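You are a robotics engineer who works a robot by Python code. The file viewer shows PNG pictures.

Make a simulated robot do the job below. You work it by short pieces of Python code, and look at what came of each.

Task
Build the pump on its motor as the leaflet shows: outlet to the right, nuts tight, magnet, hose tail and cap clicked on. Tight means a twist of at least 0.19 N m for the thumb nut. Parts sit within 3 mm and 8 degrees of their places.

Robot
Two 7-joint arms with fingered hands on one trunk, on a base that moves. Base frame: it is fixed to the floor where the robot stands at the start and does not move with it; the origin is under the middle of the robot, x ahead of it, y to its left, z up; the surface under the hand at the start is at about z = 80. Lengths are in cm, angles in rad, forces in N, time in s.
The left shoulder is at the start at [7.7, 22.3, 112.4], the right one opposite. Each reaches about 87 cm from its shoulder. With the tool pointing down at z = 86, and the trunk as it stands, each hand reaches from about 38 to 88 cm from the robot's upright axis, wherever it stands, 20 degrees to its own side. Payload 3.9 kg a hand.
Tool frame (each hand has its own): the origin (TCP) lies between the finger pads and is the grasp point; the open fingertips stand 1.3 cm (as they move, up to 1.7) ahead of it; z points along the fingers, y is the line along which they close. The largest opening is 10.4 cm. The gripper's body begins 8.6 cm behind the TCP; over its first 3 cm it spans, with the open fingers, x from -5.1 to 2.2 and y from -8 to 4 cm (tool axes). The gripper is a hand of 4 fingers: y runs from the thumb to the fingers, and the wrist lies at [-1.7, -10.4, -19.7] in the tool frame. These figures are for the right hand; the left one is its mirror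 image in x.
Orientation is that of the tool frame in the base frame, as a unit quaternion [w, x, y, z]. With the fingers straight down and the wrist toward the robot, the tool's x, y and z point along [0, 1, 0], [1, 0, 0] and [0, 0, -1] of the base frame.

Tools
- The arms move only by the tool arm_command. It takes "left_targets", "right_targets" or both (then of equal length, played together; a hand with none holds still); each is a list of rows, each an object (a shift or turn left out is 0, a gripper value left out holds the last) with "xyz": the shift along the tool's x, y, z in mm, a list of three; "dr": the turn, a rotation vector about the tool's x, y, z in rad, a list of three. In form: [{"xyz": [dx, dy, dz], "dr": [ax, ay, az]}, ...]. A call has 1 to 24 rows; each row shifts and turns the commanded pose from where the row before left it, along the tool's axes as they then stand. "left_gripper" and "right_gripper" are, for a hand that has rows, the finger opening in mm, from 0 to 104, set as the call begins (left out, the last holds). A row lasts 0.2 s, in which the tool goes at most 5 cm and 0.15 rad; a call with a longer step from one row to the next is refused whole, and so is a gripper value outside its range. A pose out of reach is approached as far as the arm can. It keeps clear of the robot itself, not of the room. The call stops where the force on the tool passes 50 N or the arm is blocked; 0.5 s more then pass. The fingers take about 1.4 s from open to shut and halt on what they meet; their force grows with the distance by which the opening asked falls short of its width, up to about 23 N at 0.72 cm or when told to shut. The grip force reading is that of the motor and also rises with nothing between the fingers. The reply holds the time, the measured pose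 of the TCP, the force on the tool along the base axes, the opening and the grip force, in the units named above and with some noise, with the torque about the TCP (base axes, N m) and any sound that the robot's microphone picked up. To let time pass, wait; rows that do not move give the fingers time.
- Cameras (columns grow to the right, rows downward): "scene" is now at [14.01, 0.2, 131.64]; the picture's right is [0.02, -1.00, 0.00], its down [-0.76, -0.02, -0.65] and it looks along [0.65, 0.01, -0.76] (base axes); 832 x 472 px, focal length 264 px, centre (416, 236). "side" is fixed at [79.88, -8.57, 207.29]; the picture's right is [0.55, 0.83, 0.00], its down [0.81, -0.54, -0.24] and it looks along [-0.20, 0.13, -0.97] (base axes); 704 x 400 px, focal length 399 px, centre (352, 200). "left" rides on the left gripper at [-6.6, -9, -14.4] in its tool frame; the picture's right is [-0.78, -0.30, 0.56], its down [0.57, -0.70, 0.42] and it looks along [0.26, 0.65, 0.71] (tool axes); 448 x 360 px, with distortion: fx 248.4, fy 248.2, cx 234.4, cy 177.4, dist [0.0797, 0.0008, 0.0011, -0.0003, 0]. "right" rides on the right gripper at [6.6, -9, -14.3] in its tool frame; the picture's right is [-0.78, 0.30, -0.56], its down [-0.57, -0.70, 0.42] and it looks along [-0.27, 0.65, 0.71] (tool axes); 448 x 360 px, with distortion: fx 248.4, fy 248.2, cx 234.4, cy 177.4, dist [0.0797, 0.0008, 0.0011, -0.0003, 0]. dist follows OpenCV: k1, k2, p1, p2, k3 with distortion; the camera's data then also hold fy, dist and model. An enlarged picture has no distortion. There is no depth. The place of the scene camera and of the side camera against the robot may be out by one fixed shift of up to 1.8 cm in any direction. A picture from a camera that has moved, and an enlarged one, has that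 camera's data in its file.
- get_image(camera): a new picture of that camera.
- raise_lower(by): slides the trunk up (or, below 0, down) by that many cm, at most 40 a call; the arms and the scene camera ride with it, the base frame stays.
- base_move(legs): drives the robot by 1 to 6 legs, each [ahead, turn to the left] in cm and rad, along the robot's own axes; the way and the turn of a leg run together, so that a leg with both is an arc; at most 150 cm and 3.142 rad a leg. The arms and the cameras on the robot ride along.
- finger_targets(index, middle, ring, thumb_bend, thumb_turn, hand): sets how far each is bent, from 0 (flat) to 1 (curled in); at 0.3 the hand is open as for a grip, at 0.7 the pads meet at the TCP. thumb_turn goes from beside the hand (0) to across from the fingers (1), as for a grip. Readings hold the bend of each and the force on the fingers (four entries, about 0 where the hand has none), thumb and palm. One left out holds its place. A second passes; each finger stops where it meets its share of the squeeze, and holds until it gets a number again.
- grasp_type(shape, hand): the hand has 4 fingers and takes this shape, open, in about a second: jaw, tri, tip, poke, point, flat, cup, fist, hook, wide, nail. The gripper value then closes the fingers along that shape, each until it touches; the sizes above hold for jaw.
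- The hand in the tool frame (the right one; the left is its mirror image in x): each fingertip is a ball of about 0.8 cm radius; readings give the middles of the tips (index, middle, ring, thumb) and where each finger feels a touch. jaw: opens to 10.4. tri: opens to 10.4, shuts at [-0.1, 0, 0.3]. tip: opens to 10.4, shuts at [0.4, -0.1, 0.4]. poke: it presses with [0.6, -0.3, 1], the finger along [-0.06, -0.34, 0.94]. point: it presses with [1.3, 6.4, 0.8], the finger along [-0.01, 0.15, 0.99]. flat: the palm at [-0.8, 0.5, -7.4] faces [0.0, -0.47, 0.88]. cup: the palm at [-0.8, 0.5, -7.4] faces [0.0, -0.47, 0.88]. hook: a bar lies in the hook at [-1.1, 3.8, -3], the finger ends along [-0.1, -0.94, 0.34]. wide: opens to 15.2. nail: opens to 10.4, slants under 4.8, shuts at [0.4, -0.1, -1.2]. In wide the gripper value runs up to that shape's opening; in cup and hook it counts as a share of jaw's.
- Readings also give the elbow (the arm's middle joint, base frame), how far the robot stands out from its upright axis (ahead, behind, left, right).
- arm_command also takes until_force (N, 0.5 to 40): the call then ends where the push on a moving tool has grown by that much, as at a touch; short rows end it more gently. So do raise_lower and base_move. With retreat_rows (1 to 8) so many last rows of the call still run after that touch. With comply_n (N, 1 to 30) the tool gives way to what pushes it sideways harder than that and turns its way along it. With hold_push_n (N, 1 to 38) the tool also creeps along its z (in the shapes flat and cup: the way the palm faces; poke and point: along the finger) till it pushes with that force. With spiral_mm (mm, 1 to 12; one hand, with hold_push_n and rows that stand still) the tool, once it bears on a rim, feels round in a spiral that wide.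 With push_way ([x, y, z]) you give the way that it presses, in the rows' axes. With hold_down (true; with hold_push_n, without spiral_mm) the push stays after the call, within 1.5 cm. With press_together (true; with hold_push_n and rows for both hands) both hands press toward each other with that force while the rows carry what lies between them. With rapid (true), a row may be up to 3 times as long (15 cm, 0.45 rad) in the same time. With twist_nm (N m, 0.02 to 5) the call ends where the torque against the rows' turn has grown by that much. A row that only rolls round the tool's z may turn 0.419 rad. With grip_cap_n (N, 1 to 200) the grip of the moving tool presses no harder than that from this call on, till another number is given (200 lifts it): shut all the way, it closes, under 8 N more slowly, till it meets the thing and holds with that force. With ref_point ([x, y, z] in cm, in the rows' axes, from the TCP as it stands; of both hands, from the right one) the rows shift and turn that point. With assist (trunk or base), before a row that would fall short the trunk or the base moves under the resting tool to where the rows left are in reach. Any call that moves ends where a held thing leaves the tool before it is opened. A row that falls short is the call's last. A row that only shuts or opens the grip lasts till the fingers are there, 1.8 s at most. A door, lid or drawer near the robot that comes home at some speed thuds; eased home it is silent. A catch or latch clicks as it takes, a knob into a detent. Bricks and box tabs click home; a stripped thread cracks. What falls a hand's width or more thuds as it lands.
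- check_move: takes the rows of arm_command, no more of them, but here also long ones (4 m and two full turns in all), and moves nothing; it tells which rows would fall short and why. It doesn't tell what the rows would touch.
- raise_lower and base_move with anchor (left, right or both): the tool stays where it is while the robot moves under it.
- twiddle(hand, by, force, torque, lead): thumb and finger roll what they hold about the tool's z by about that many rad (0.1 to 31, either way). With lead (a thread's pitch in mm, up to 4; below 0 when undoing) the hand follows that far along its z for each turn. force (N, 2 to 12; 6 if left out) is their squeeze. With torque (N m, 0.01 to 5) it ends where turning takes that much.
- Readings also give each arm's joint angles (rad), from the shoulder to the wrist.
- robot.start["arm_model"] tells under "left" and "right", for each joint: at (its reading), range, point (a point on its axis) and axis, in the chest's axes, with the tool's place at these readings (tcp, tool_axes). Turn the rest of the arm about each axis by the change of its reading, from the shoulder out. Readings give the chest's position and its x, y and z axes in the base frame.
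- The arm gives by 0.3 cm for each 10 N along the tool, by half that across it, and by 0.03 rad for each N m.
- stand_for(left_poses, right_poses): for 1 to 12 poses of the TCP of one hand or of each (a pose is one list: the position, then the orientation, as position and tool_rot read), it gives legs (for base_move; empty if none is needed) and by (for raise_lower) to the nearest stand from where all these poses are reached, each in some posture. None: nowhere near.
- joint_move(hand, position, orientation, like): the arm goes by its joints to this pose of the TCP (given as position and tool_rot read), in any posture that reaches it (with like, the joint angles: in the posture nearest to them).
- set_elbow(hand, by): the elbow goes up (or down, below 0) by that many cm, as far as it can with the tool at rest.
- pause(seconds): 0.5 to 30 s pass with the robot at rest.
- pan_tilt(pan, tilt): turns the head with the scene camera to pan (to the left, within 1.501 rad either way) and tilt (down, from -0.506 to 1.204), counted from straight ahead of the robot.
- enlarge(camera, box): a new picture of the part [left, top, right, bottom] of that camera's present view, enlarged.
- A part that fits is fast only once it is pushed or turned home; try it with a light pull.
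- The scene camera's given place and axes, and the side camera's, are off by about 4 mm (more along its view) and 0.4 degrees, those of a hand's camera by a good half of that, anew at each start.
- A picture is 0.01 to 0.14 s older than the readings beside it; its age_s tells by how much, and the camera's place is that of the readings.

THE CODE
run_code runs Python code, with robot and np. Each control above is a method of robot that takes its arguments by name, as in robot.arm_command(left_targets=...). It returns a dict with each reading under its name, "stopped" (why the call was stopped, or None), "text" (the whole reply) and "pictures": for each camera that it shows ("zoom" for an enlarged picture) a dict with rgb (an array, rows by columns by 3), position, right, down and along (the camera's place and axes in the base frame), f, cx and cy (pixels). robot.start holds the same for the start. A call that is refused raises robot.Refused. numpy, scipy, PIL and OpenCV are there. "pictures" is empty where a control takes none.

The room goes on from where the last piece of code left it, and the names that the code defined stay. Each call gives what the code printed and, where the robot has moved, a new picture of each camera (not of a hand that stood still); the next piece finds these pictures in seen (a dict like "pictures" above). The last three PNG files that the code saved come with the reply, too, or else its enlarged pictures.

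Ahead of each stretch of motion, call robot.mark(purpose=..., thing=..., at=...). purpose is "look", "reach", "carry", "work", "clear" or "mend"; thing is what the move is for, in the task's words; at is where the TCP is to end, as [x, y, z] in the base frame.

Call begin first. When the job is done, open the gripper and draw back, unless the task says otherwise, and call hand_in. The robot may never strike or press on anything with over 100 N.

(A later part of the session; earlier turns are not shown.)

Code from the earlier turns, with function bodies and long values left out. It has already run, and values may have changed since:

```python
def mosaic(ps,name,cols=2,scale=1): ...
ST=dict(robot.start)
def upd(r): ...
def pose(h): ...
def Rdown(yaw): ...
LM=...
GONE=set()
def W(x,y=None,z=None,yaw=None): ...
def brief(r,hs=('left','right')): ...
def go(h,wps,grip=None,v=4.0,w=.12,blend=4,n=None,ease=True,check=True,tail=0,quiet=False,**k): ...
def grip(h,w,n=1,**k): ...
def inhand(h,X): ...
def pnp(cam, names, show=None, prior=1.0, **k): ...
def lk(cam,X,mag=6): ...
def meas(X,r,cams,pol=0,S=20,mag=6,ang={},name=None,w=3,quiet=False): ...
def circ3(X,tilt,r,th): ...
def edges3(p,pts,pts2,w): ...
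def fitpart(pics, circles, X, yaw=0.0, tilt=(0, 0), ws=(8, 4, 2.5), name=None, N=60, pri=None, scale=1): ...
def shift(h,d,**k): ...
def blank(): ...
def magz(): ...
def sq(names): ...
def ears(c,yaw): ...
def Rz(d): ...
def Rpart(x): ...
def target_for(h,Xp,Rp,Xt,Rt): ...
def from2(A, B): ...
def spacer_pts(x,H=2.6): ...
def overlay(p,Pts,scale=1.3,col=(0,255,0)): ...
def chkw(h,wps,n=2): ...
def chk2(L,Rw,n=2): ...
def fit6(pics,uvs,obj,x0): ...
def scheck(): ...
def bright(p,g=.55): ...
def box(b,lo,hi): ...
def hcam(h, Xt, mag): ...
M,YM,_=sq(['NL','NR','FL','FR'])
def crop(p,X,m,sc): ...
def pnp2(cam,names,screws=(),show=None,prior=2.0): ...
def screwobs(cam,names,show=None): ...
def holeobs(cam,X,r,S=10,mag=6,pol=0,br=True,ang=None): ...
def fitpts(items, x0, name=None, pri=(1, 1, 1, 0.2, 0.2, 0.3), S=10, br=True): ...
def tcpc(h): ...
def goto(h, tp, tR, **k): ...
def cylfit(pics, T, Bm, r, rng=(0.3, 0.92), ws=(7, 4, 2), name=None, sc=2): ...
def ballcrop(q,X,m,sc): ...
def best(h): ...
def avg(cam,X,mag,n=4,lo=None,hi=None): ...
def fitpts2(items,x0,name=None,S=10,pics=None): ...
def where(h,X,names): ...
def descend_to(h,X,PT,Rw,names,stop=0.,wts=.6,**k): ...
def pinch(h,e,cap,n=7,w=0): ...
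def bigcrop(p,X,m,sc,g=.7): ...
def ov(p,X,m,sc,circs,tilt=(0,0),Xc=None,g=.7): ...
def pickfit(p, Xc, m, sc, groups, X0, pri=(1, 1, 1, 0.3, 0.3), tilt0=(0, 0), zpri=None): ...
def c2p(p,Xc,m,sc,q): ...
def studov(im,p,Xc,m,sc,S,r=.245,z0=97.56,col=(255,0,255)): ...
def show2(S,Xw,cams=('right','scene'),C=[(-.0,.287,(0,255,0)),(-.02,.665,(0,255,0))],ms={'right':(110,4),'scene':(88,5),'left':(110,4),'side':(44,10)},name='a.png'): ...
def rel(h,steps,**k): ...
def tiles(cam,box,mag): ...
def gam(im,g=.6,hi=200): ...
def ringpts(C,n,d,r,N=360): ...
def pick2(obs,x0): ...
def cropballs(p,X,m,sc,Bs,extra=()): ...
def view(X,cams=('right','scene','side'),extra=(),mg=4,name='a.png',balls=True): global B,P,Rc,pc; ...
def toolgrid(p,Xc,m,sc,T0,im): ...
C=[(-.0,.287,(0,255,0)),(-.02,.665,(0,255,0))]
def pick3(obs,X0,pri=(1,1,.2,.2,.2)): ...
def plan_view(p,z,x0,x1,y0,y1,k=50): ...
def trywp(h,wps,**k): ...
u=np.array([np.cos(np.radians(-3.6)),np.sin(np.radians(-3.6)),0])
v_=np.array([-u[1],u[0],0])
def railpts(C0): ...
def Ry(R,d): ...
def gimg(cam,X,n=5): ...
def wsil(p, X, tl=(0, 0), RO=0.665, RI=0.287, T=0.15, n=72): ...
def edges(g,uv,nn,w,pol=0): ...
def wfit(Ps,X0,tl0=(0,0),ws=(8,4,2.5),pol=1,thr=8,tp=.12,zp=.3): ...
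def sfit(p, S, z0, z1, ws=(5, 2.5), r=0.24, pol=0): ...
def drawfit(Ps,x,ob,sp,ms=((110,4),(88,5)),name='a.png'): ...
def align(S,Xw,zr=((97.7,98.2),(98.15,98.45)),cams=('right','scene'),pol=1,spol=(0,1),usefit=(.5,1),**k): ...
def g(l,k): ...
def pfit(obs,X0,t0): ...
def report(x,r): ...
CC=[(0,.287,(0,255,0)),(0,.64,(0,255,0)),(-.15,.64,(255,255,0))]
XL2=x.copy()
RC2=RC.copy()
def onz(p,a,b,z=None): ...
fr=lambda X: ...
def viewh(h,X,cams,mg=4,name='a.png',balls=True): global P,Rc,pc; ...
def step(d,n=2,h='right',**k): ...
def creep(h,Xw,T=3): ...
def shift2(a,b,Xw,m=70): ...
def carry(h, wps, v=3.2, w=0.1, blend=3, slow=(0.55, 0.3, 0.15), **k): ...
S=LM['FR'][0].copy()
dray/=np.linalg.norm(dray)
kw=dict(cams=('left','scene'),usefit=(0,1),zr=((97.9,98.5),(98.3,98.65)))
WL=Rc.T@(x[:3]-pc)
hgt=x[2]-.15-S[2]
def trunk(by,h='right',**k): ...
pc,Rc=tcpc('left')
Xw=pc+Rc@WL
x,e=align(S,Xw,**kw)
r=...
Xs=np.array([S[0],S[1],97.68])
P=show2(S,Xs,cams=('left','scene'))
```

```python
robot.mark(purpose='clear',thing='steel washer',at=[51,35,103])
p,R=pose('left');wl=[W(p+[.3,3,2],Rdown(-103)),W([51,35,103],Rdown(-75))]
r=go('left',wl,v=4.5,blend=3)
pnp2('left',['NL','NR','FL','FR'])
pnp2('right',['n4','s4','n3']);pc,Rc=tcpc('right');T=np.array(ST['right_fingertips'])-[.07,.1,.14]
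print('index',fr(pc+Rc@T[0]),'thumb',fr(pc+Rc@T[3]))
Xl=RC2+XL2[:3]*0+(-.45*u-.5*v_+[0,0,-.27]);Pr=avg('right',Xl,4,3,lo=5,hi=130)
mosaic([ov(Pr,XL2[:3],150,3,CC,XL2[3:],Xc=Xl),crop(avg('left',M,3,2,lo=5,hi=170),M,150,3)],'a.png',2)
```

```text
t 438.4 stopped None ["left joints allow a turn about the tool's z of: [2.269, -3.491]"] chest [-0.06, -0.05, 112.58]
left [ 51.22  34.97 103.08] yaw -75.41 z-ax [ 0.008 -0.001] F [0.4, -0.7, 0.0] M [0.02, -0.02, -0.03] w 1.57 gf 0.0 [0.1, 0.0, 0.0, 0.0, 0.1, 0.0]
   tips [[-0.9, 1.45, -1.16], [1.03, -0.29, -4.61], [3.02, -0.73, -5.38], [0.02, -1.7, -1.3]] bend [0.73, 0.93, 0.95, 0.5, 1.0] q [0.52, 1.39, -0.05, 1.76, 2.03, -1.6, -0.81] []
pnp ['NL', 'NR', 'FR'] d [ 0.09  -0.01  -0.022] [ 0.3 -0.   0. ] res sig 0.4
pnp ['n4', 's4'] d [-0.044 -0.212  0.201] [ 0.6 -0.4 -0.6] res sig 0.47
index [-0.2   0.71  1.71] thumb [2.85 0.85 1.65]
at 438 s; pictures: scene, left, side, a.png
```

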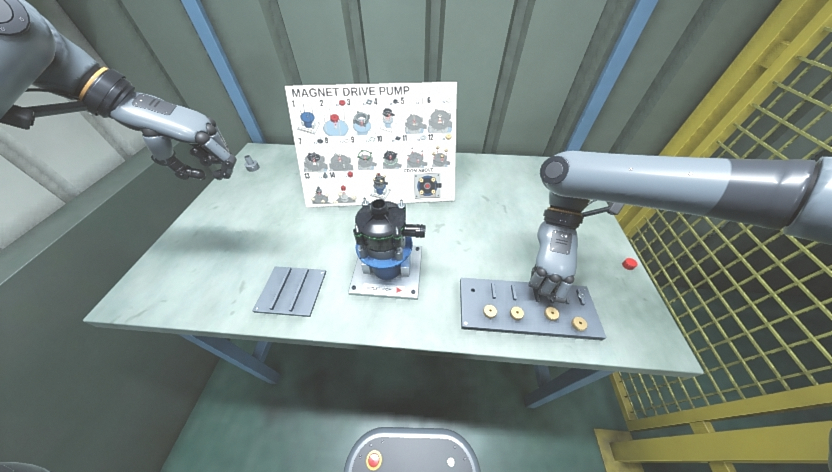

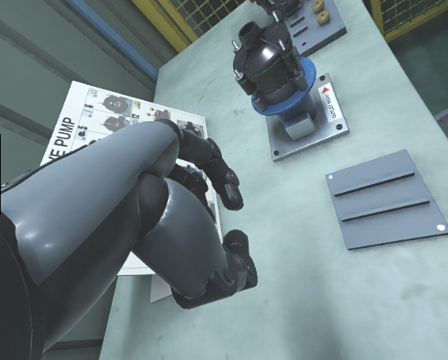

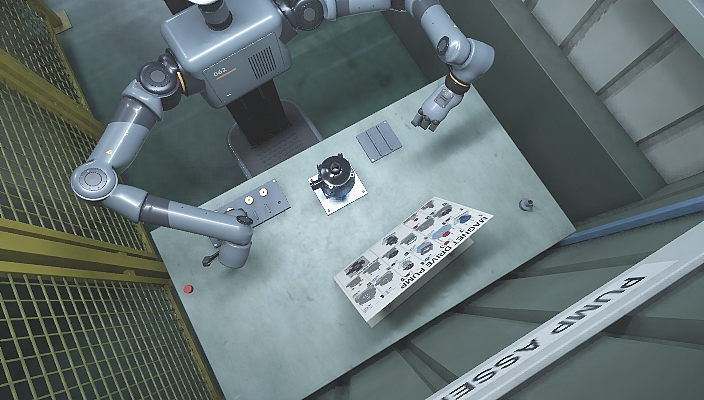

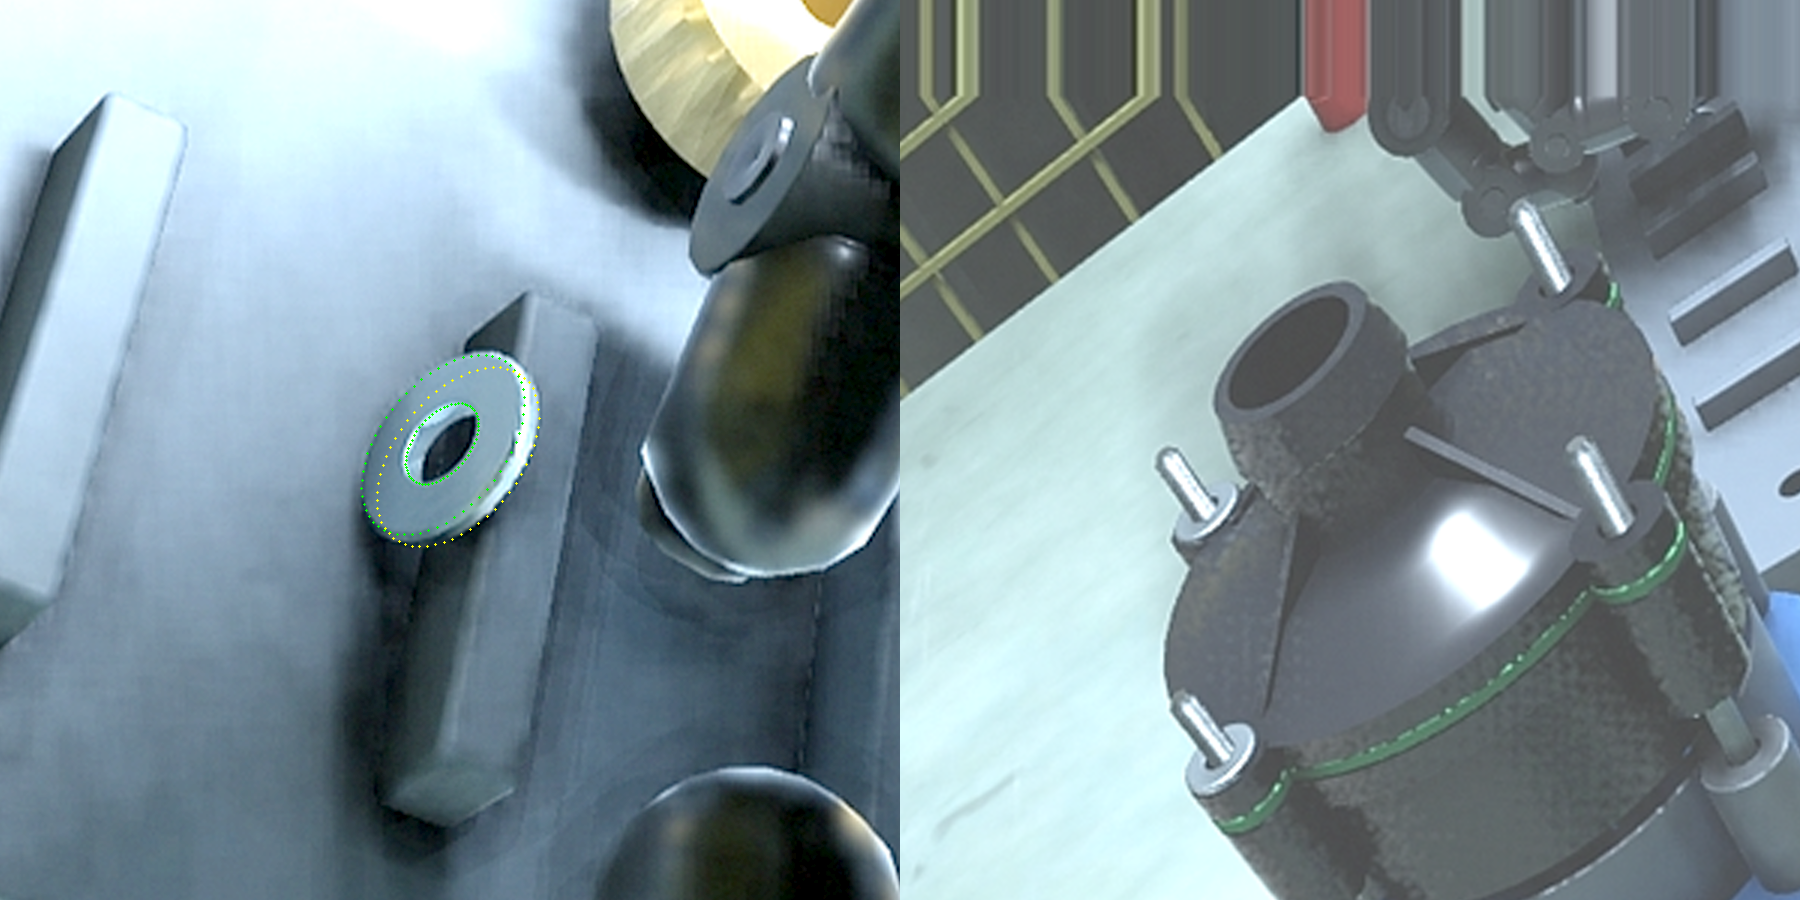

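```python
p,R=pose('right');print(p[2]-81.2)
dz=-(.5*(1.71+p[2]-81.2)-.93)
robot.mark(purpose='mend',thing='steel washer',at=(p+[0,0,dz]-1.6*v_).round(1).tolist())
r=rel('right',[[0,0,dz*.6],np.array([0,0,dz*.4])-.15*v_,-.45*v_,-.45*v_,-.4*v_,-.15*v_],until_force=3)
Xg=RC2-.45*u-1.47*v_+[0,0,-.73]
pnp2('right',['n4','s4']);pc,Rc=tcpc('right');T=np.array(ST['right_fingertips'])-[.07,.1,.14];print('index',fr(pc+Rc@T[0]))
Pr=avg('right',Xg,4,3,lo=5,hi=130);mosaic([ov(Pr,Xg,150,3,C)],'a.png',1)
```

```text
1.6799999999999926
t 439.9 stopped None ["right joints allow a turn about the tool's z of: [1.92, -1.222]"] chest [-0.07, -0.05, 112.58]
right [ 42.59 -28.84  82.13] yaw 164.06 z-ax [-0.021  0.002] F [0.6, 0.0, -0.6] M [0.02, -0.02, -0.05] w 1.14 gf 0.1 [0.0, 0.0, 0.0, 0.0, 0.1, 0.0]
   tips [[0.81, 1.38, -1.28], [-1.12, -0.34, -4.63], [-3.13, -0.59, -5.46], [0.02, -1.57, -1.29]] bend [0.73, 0.93, 0.95, 0.5, 1.0] q [1.36, 1.34, -1.6, 1.84, 2.19, -1.56, -2.22] []
pnp ['n4', 's4'] d [-0.047 -0.071  0.219] [ 0.  -0.3 -0.2] res sig 0.24
index [-0.25 -0.86  0.93]
at 440 s; pictures: scene, right, side, a.png
```

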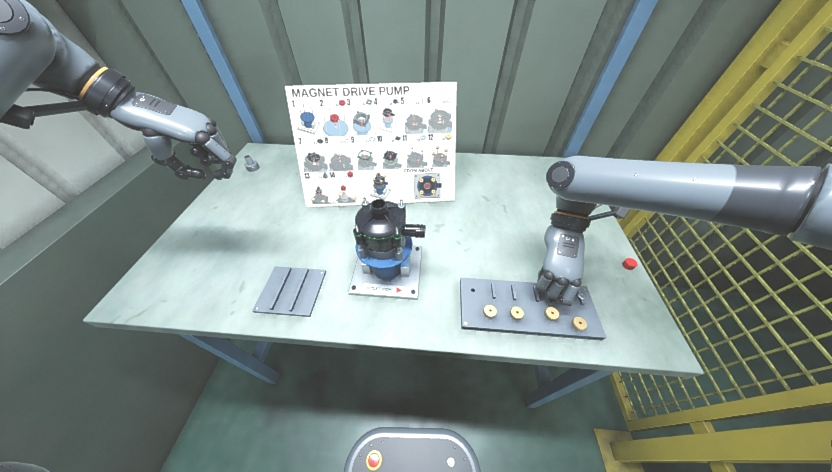

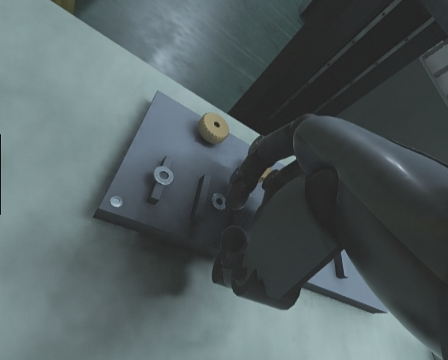

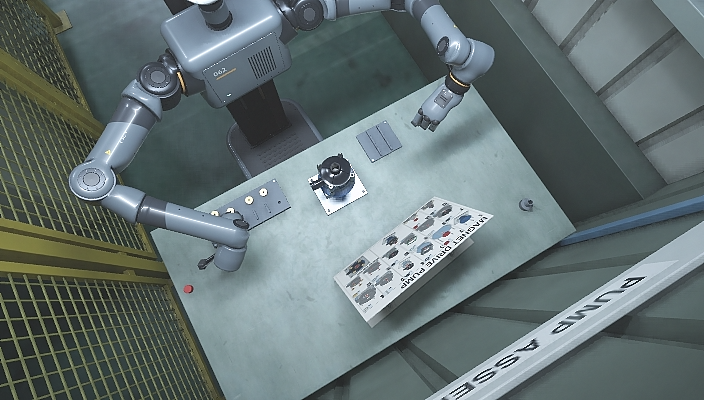

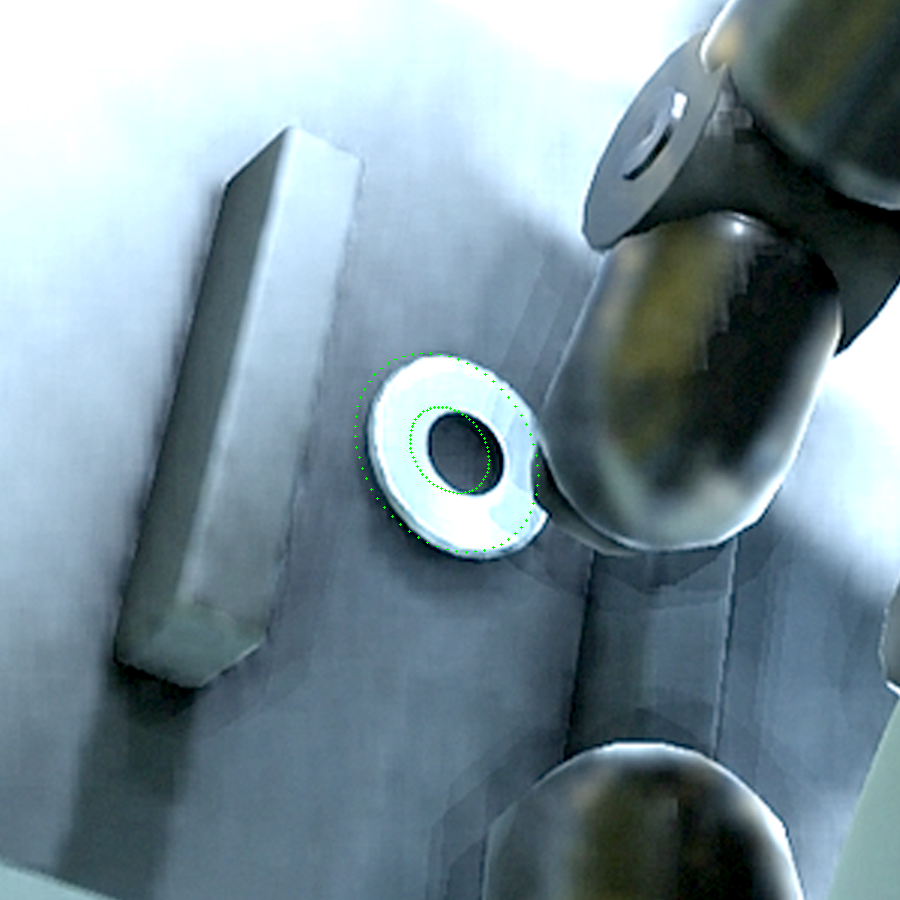

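```python
X2=meas(onz(Pr,c2p(Pr,Xg,150,3,(466,452)),81.85),.295,['right'],S=0);print(fr(X2))
LM['f2']=type(LM['n4'])([X2.copy(),.295,0])
a_=Rc.T@(X2-pc);p,R=pose('right');e=R@(a_-[.3,-.22,-.75]);eu=(e@u)*u;ev=(e@v_)*v_;ez=np.array([0,0,e[2]]);print(e@u,e@v_,e[2])
robot.mark(purpose='reach',thing='steel washer',at=(p+e).round(1).tolist())
r=rel('right',[.7*ev+.2*eu+[0,0,.1],.3*ev+.5*eu,.3*eu+ez*.25-[0,0,.1],ez*.4,ez*.2,ez*.0,[0,0,0]],quiet=True)
a_,b_=where('right',X2,['n4','s4','f2']);viewh('right',X2,('right',),balls=False);print(ST['right_finger forces'],ST['right_wrist_force'])
```

```text
right [ 40.603 -29.885  81.85 ] r 0.286 rms 0.07 n 72
[-0.47 -1.35 -0.73]
-1.7603264018353924 -0.6097760778504335 -0.9577489400363659
pnp ['n4', 's4', 'f2'] d [ 0.017 -0.124 -0.016] [ 0.6  0.  -0.6] res sig 0.31
in tool: cam [ 0.329 -0.199 -0.611] read [ 0.578 -0.03  -0.588]
[0.1, 0.0, 0.0, 0.0, 0.0, 0.0] [-0.1, -0.2, 0.2]
at 441 s; pictures: scene, right, side, a.png
```

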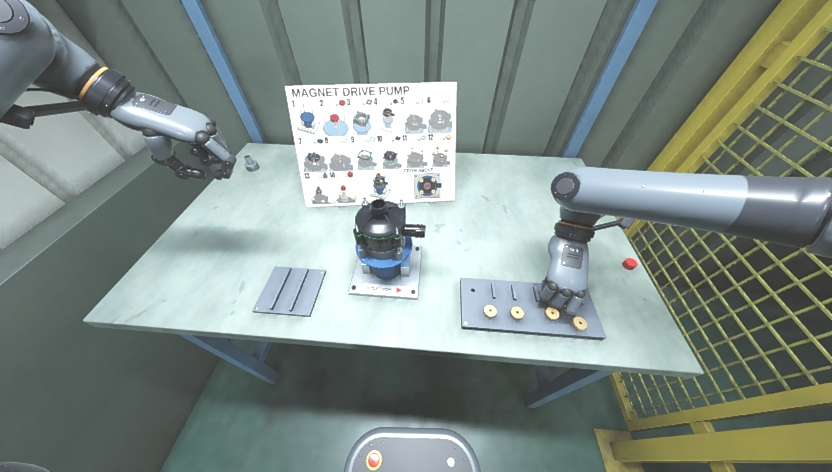

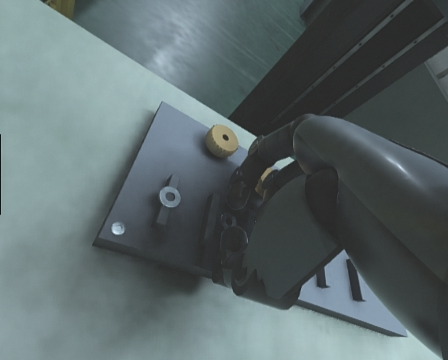

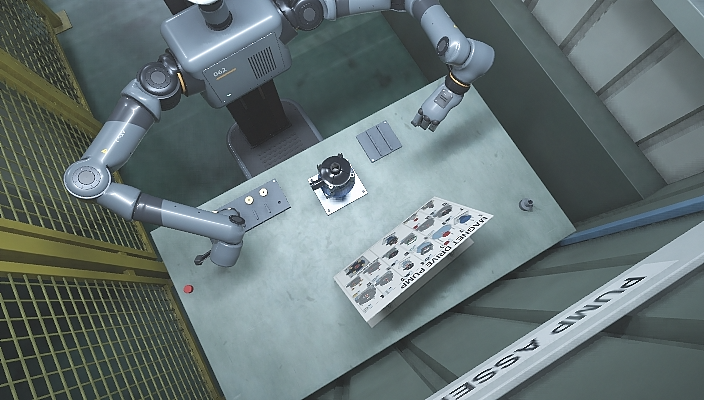

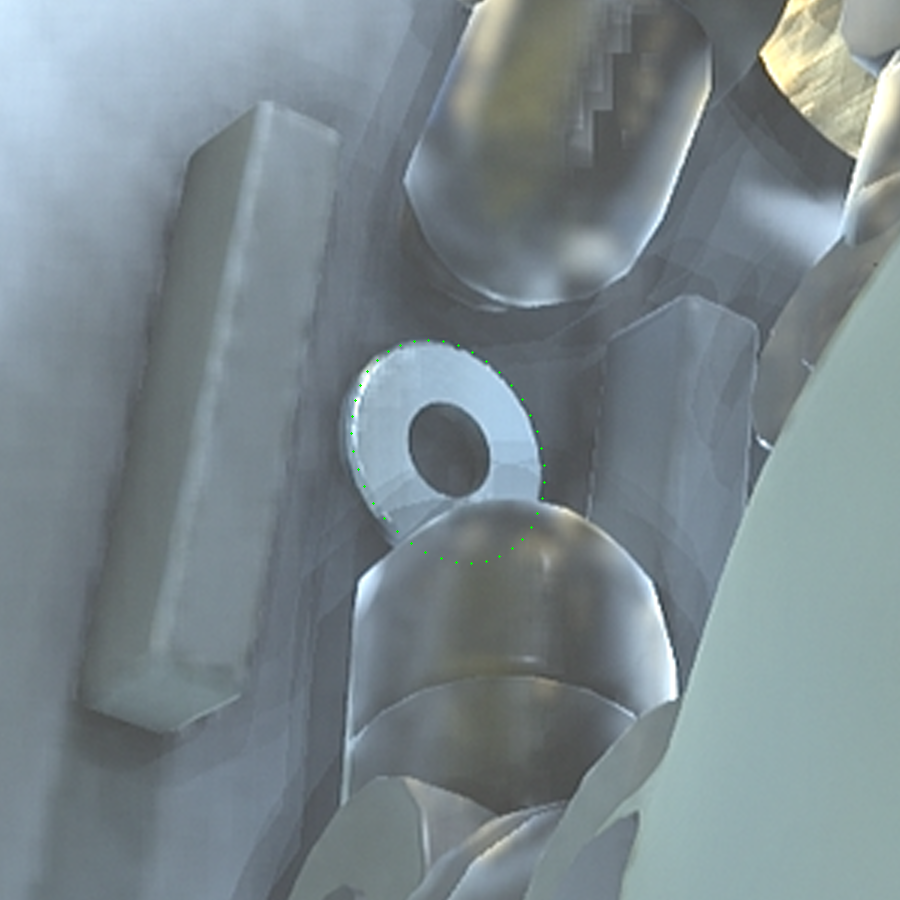

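```python
p,R=pose('right')
r=rel('right',[R@np.array([.04,0,.12]),[0,0,-.08],[0,0,-.07],[0,0,0]])
a_,b_=where('right',X2,['n4','s4','f2']);blank()
```

```text
t 442.6 stopped None ["right joints allow a turn about the tool's z of: [1.92, -1.222]"] chest [-0.07, -0.03, 112.58]
right [ 40.77 -29.36  81.17] yaw 164.06 z-ax [-0.018  0.001] F [0.9, 0.7, 2.6] M [-0.02, -0.01, 0.01] w 1.22 gf 0.1 [0.2, 0.1, 0.0, 0.0, 2.6, 0.1]
   tips [[0.81, 1.38, -1.28], [-1.12, -0.34, -4.63], [-3.13, -0.59, -5.46], [0.02, -1.57, -1.29]] bend [0.73, 0.93, 0.95, 0.5, 1.0] q [1.33, 1.38, -1.61, 1.91, 2.16, -1.53, -2.22] [('right_touch', [None, None, None, [0.6, -0.94, -0.41]])]
pnp ['n4', 's4', 'f2'] d [ 0.077 -0.218  0.102] [ 0.4 -0.1 -0.7] res sig 0.4
in tool: cam [ 0.309 -0.18  -0.743] read [ 0.553  0.029 -0.677]
at 443 s; pictures: scene, side, z.png
```

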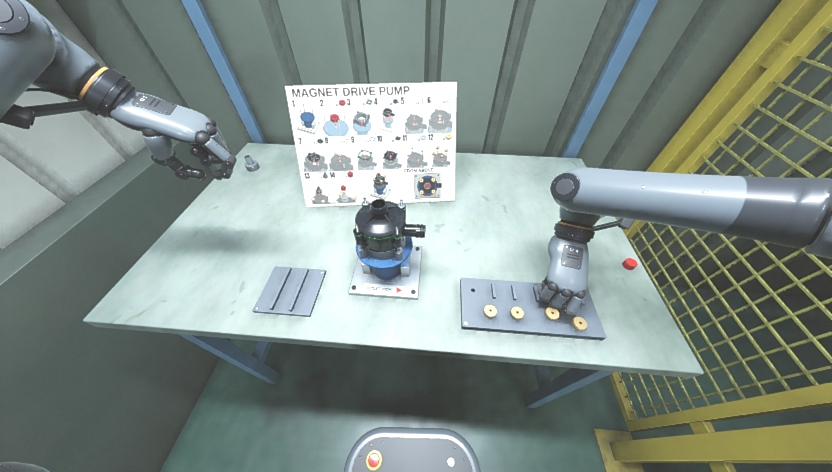

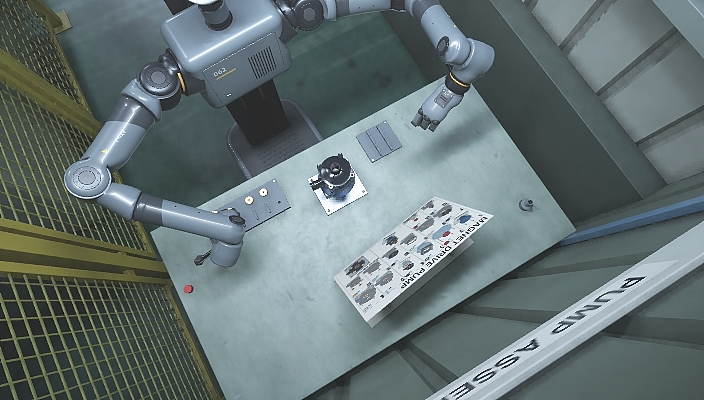

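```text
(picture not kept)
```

```python
r=upd(robot.arm_command(right_targets=[{'xyz':[0,0,.6],'dr':[.012,0,0]},{'xyz':[0,0,0]}]));brief(r,['right'])
ff=ST['right_finger forces']
if ff[0]>.5 and ff[4]>.8:
    r=grip('right',4,n=3,grip_cap_n=4)
viewh('right',X2,('right',),balls=False)
```

```text
t 443.2 stopped None ["right joints allow a turn about the tool's z of: [1.92, -1.396]"] chest [-0.11, -0.02, 112.58]
right [ 40.79 -29.36  81.15] yaw 164.15 z-ax [-0.01   0.003] F [-0.2, 0.5, 4.9] M [0.0, 0.02, 0.0] w 1.37 gf 0.1 [1.2, 0.3, 0.0, 0.0, 3.4, 0.0]
   tips [[0.81, 1.38, -1.28], [-1.12, -0.34, -4.63], [-3.13, -0.59, -5.46], [0.02, -1.57, -1.29]] bend [0.73, 0.93, 0.95, 0.5, 1.0] q [1.33, 1.38, -1.61, 1.91, 2.16, -1.52, -2.21] [('right_touch', [[0.76, 1.36, -0.42], [-1.24, 3.35, -2.05], None, [0.6, -0.98, -0.53]])]
t 444.2 stopped None ["right joints allow a turn about the tool's z of: [1.92, -1.396]"] chest [-0.1, -0.03, 112.58]
right [ 40.71 -29.35  80.98] yaw 164.15 z-ax [-0.012  0.003] F [-0.2, 0.1, 4.4] M [-0.03, -0.04, 0.0] w 0.92 gf 4.0 [3.8, 0.0, 0.0, 0.0, 3.6, 0.0]
   tips [[0.9, 1.11, -1.23], [-1.06, -0.28, -5.23], [-3.02, -0.61, -5.99], [0.1, -1.25, -1.41]] bend [0.74, 0.97, 0.99, 0.5, 1.0] q [1.33, 1.38, -1.61, 1.91, 2.16, -1.52, -2.21] [('right_mean force', [0.41, -0.1, 3.81]), ('right_touch', [[0.41, 0.74, -0.49], None, None, [0.44, -0.74, -0.64]])]
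at 444 s; pictures: scene, side, a.png
```

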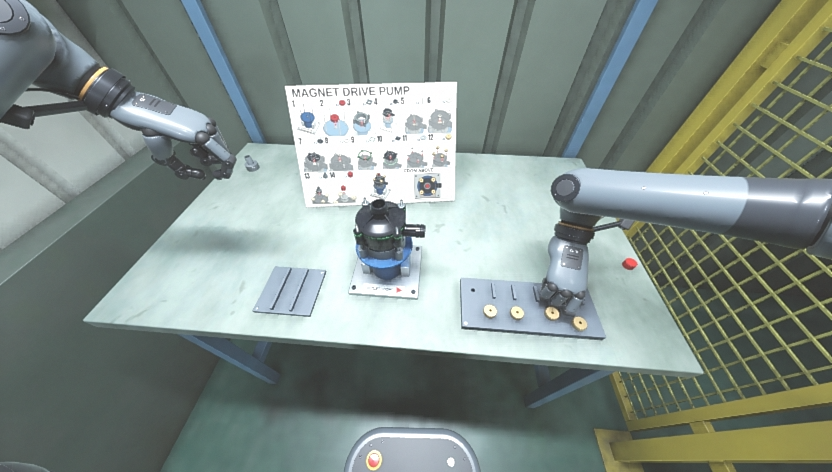

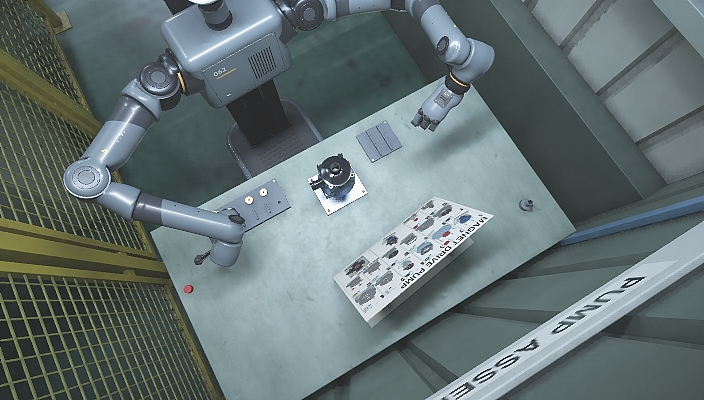

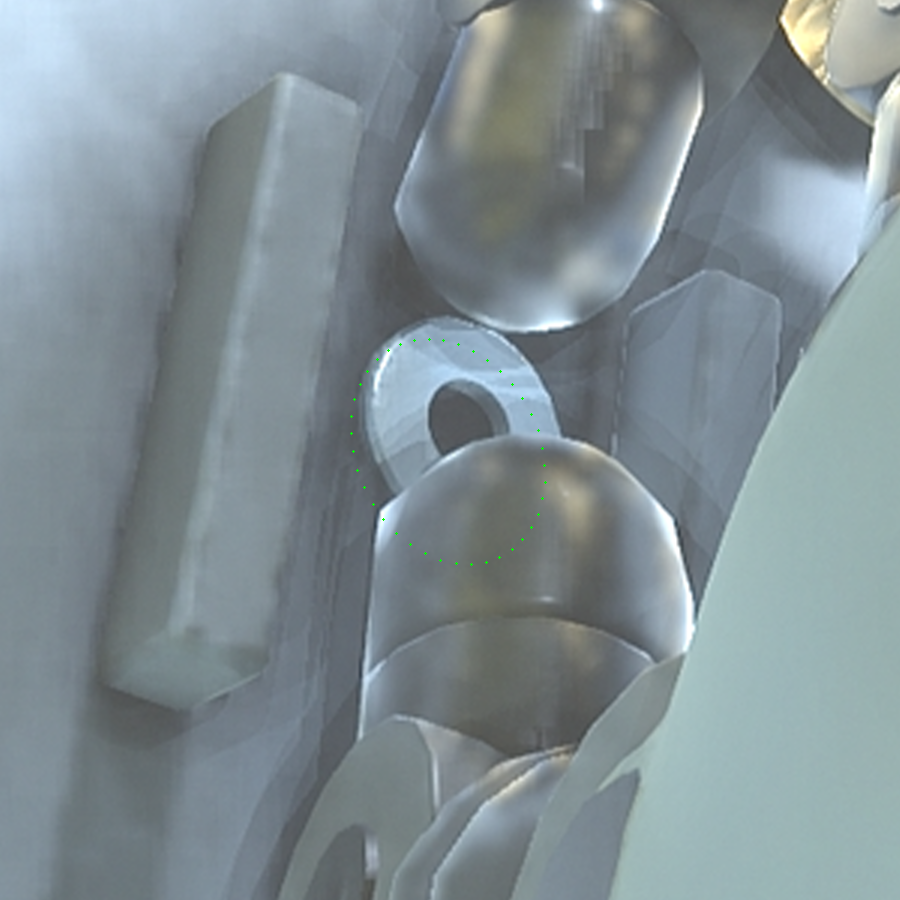

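```python
GONE.add('f2');robot.mark(purpose='carry',thing='steel washer',at=[44.3,3.3,98.0])
r=rel('right',[[0,0,.25],[0,0,.5],[0,0,.6],[0,0,.3]])
pc,Rc=tcpc('right');WN=np.array([.3,-.22,-.72]);Xw=pc+Rc@WN
Pw=avg('right',Xw,6,6,lo=5,hi=110)
mosaic([ov(Pw,Xw,75,6,[]),ov(Pw,Xw,75,6,C)],'a.png',2)
```

```text
t 445.5 stopped None ["right joints allow a turn about the tool's z of: [1.92, -1.222]"] chest [-0.08, -0.05, 112.58]
right [ 40.77 -29.5   82.68] yaw 164.15 z-ax [-0.01   0.003] F [0.1, 0.2, 0.2] M [0.0, 0.01, 0.03] w 0.73 gf 3.8 [3.3, 0.1, 0.1, 0.0, 3.3, 0.0]
   tips [[0.76, 0.97, -1.19], [-1.09, -0.29, -5.36], [-3.0, -0.57, -6.06], [0.08, -1.3, -1.35]] bend [0.74, 0.98, 1.0, 0.5, 1.0] q [1.35, 1.41, -1.59, 1.93, 2.17, -1.55, -2.2] [('right_touch', [[0.25, 0.53, -0.5], None, None, [0.35, -0.75, -0.48]])]
at 445 s; pictures: scene, right, side, a.png
```

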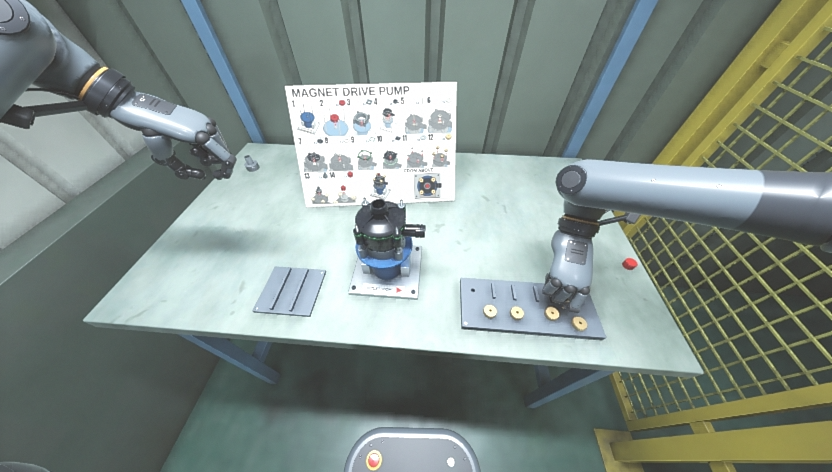

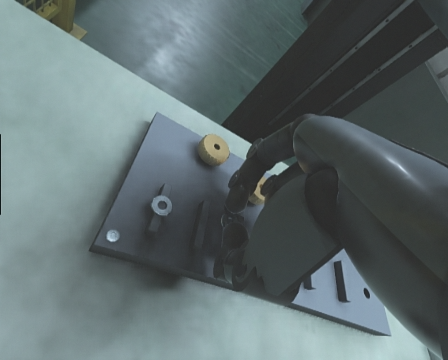

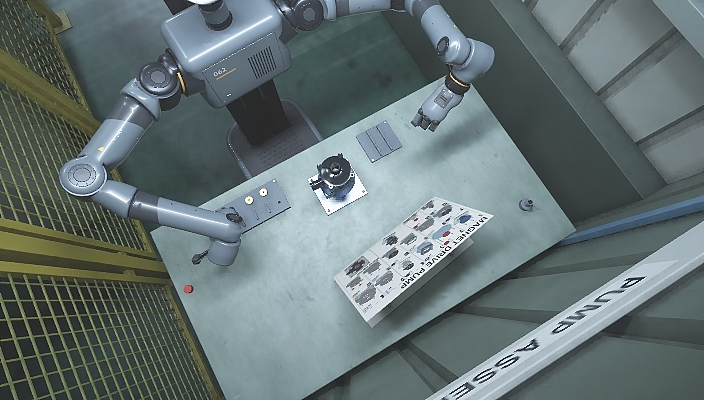

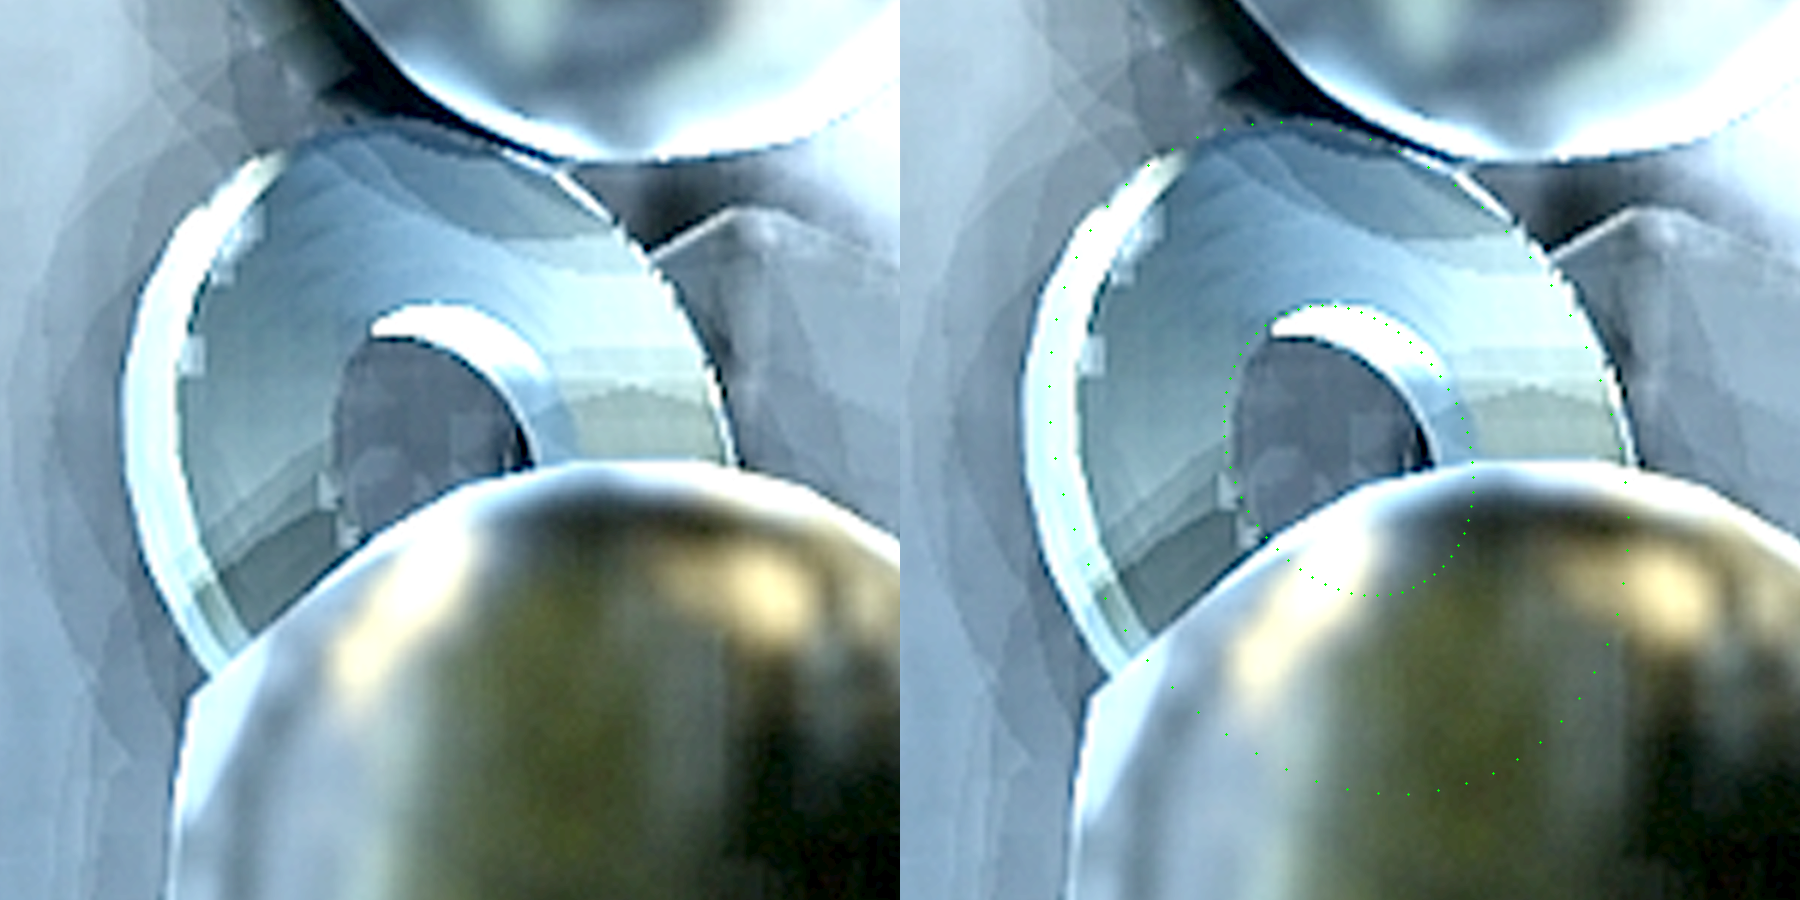

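```python
S=LM['NR'][0].copy();p,R=pose('right');RN=Ry(R,124-164.15)
pf=S+[0,0,1.1]-RN@WN+[.18,.05,.1]
wps=[W(p+[0.2,.5,5],Ry(R,-2)),W([43,-14,98.5],Ry(R,-22)),W([44.1,-3,101.8],Ry(R,-36)),W(pf,RN)]
print(pf,carry('right',wps,dry=True))
r=carry('right',wps)
pnp2('scene',['NL','NR','FL','FR','n1','n2']);pnp2('right',['NL','NR','FL','FR']);pc,Rc=tcpc('right');Xw=pc+Rc@WN;print(pc,Xw,Xw-S)
P=show2(S,Xw)
```

```text
[44.468  3.234 99.417] (19, 'every row is in reach')
t 449.5 stopped None ["right joints allow a turn about the tool's z of: [1.047, -2.443]"] chest [-0.05, -0.06, 112.54]
right [44.5   3.2  99.36] yaw 123.97 z-ax [-0.001  0.004] F [1.1, -0.8, -0.3] M [0.0, 0.03, -0.02] w 0.78 gf 3.8 [3.2, 0.0, 0.1, 0.1, 3.3, 0.0]
   tips [[0.88, 1.13, -1.15], [-1.09, -0.29, -5.36], [-3.0, -0.57, -6.06], [0.09, -1.2, -1.33]] bend [0.74, 0.98, 1.0, 0.5, 1.0] q [1.78, 0.93, -1.45, 1.84, 2.47, -1.11, -1.08] [('right_touch', [[0.33, 0.57, -0.56], None, None, [0.22, -0.7, -0.56]])]
pnp ['NL', 'n1', 'n2'] d [-0.006  0.012  0.009] [ 0.2  0.1 -0.3] res sig 2.05
pnp ['FR'] d [ 0.019 -0.111  0.055] [ 0.2  0.  -0. ] res sig 0.03
[44.234  3.179 99.243] [44.109  2.825 99.961] [-0.057 -0.002  1.026]
at 450 s; pictures: scene, right, side, a.png
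```

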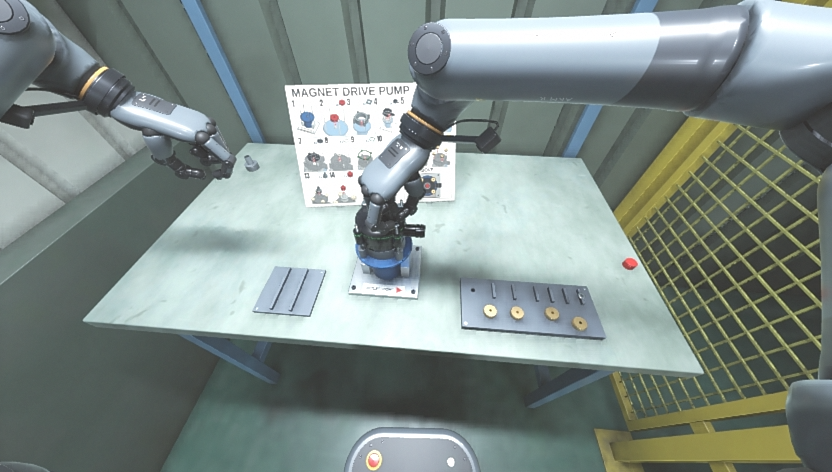

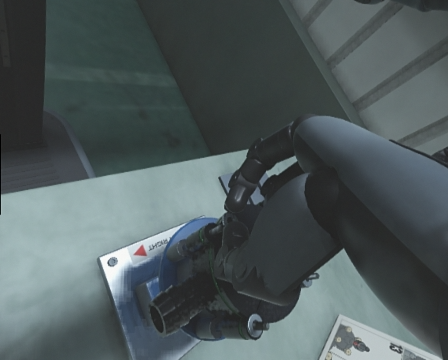

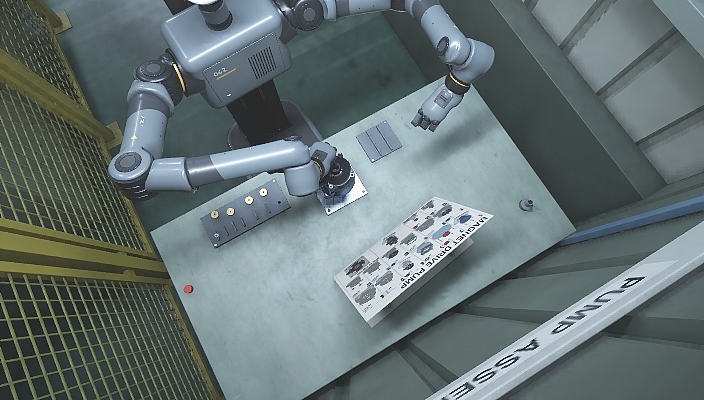

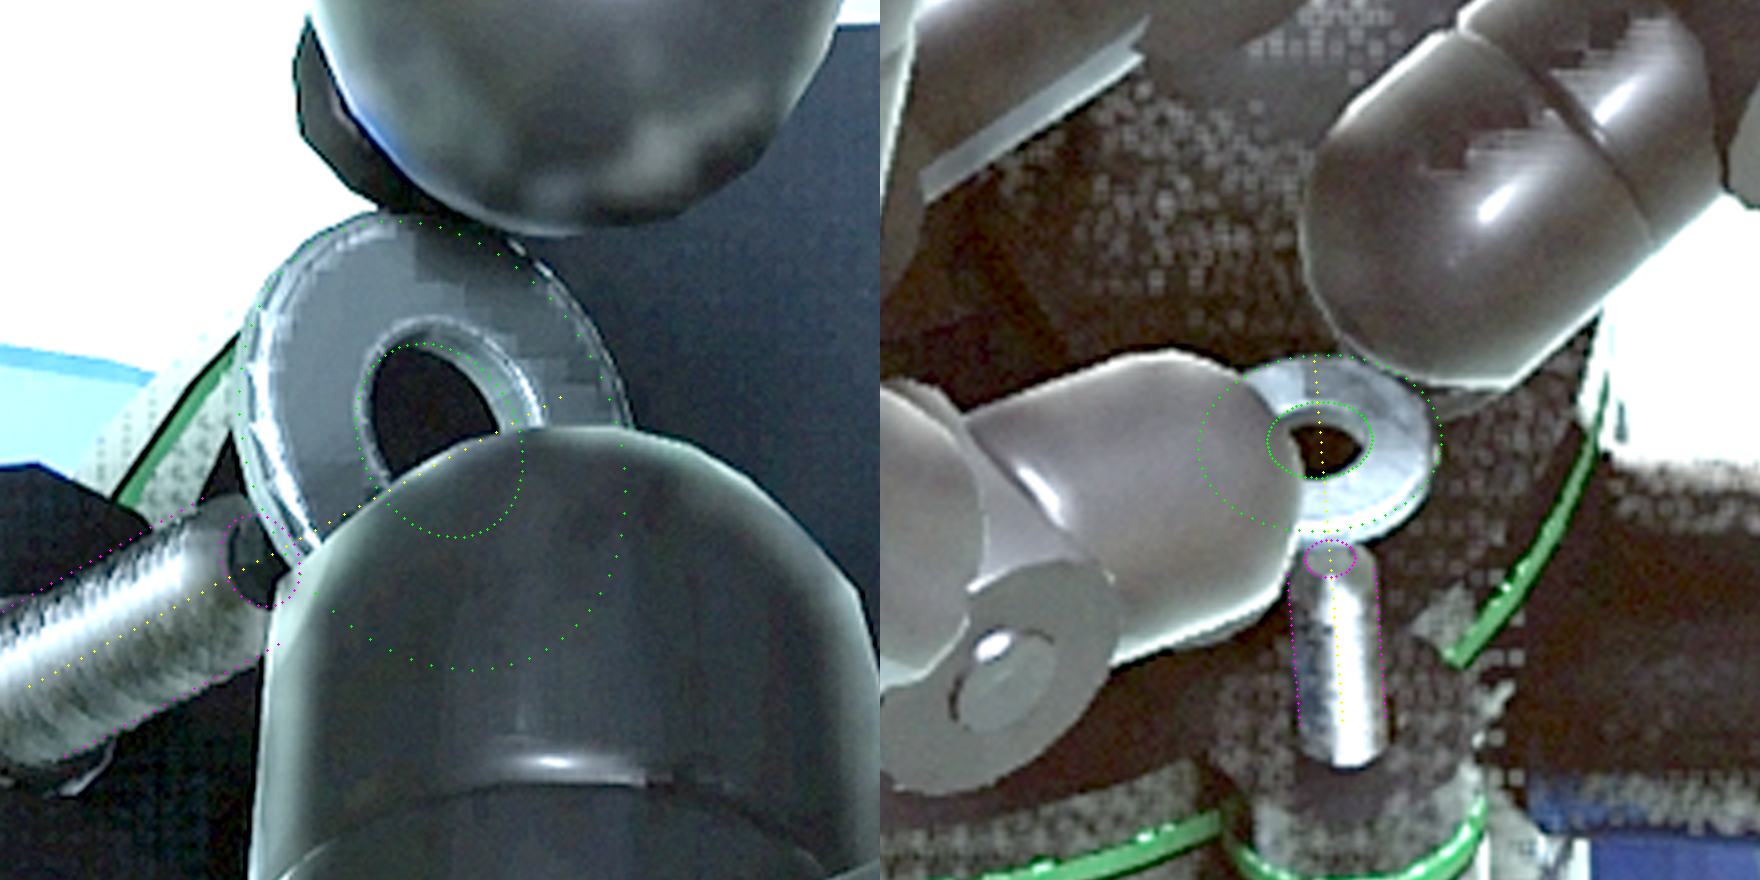

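```python
Xw=pc+Rc@(WN+[0,.08,0])
kw=dict(cams=('right','scene'),usefit=(1,1),zr=((97.9,98.5),(97.8,98.5)),pol=0,spol=(0,0),thr=2.5)
x,e=align(S,Xw,**kw);WN=Rc.T@(x[:3]-pc);print(WN)
```

```text
washer [44.082  2.871 99.976] tilt [-0.  -0.6] bias [-0.13 -0.23] n [(33, 36), (33, 29)] med 0.39
washer [44.078  2.87  99.973] tilt [-0.8 -0.4] bias [0.17] n [(22, 18)] med 0.3
stud off -0.032 half width 0.220
washer [44.084  2.867 99.977] tilt [-0.1 -0.1] bias [-0.28] n [(16, 18)] med 0.11
numpy/_core/fromnumeric.py:3860: RuntimeWarning: Mean of empty slice.
  return _methods._mean(a, axis=axis, dtype=dtype,
numpy/_core/_methods.py:144: RuntimeWarning: invalid value encountered in scalar divide
  ret = ret.dtype.type(ret / rcount)
stud off nan half width nan
== washer - stud [nan nan] per view [0.121   nan] bottom over tip 0.892
[ 0.297 -0.167 -0.735]
at 450 s; pictures: a.png
```

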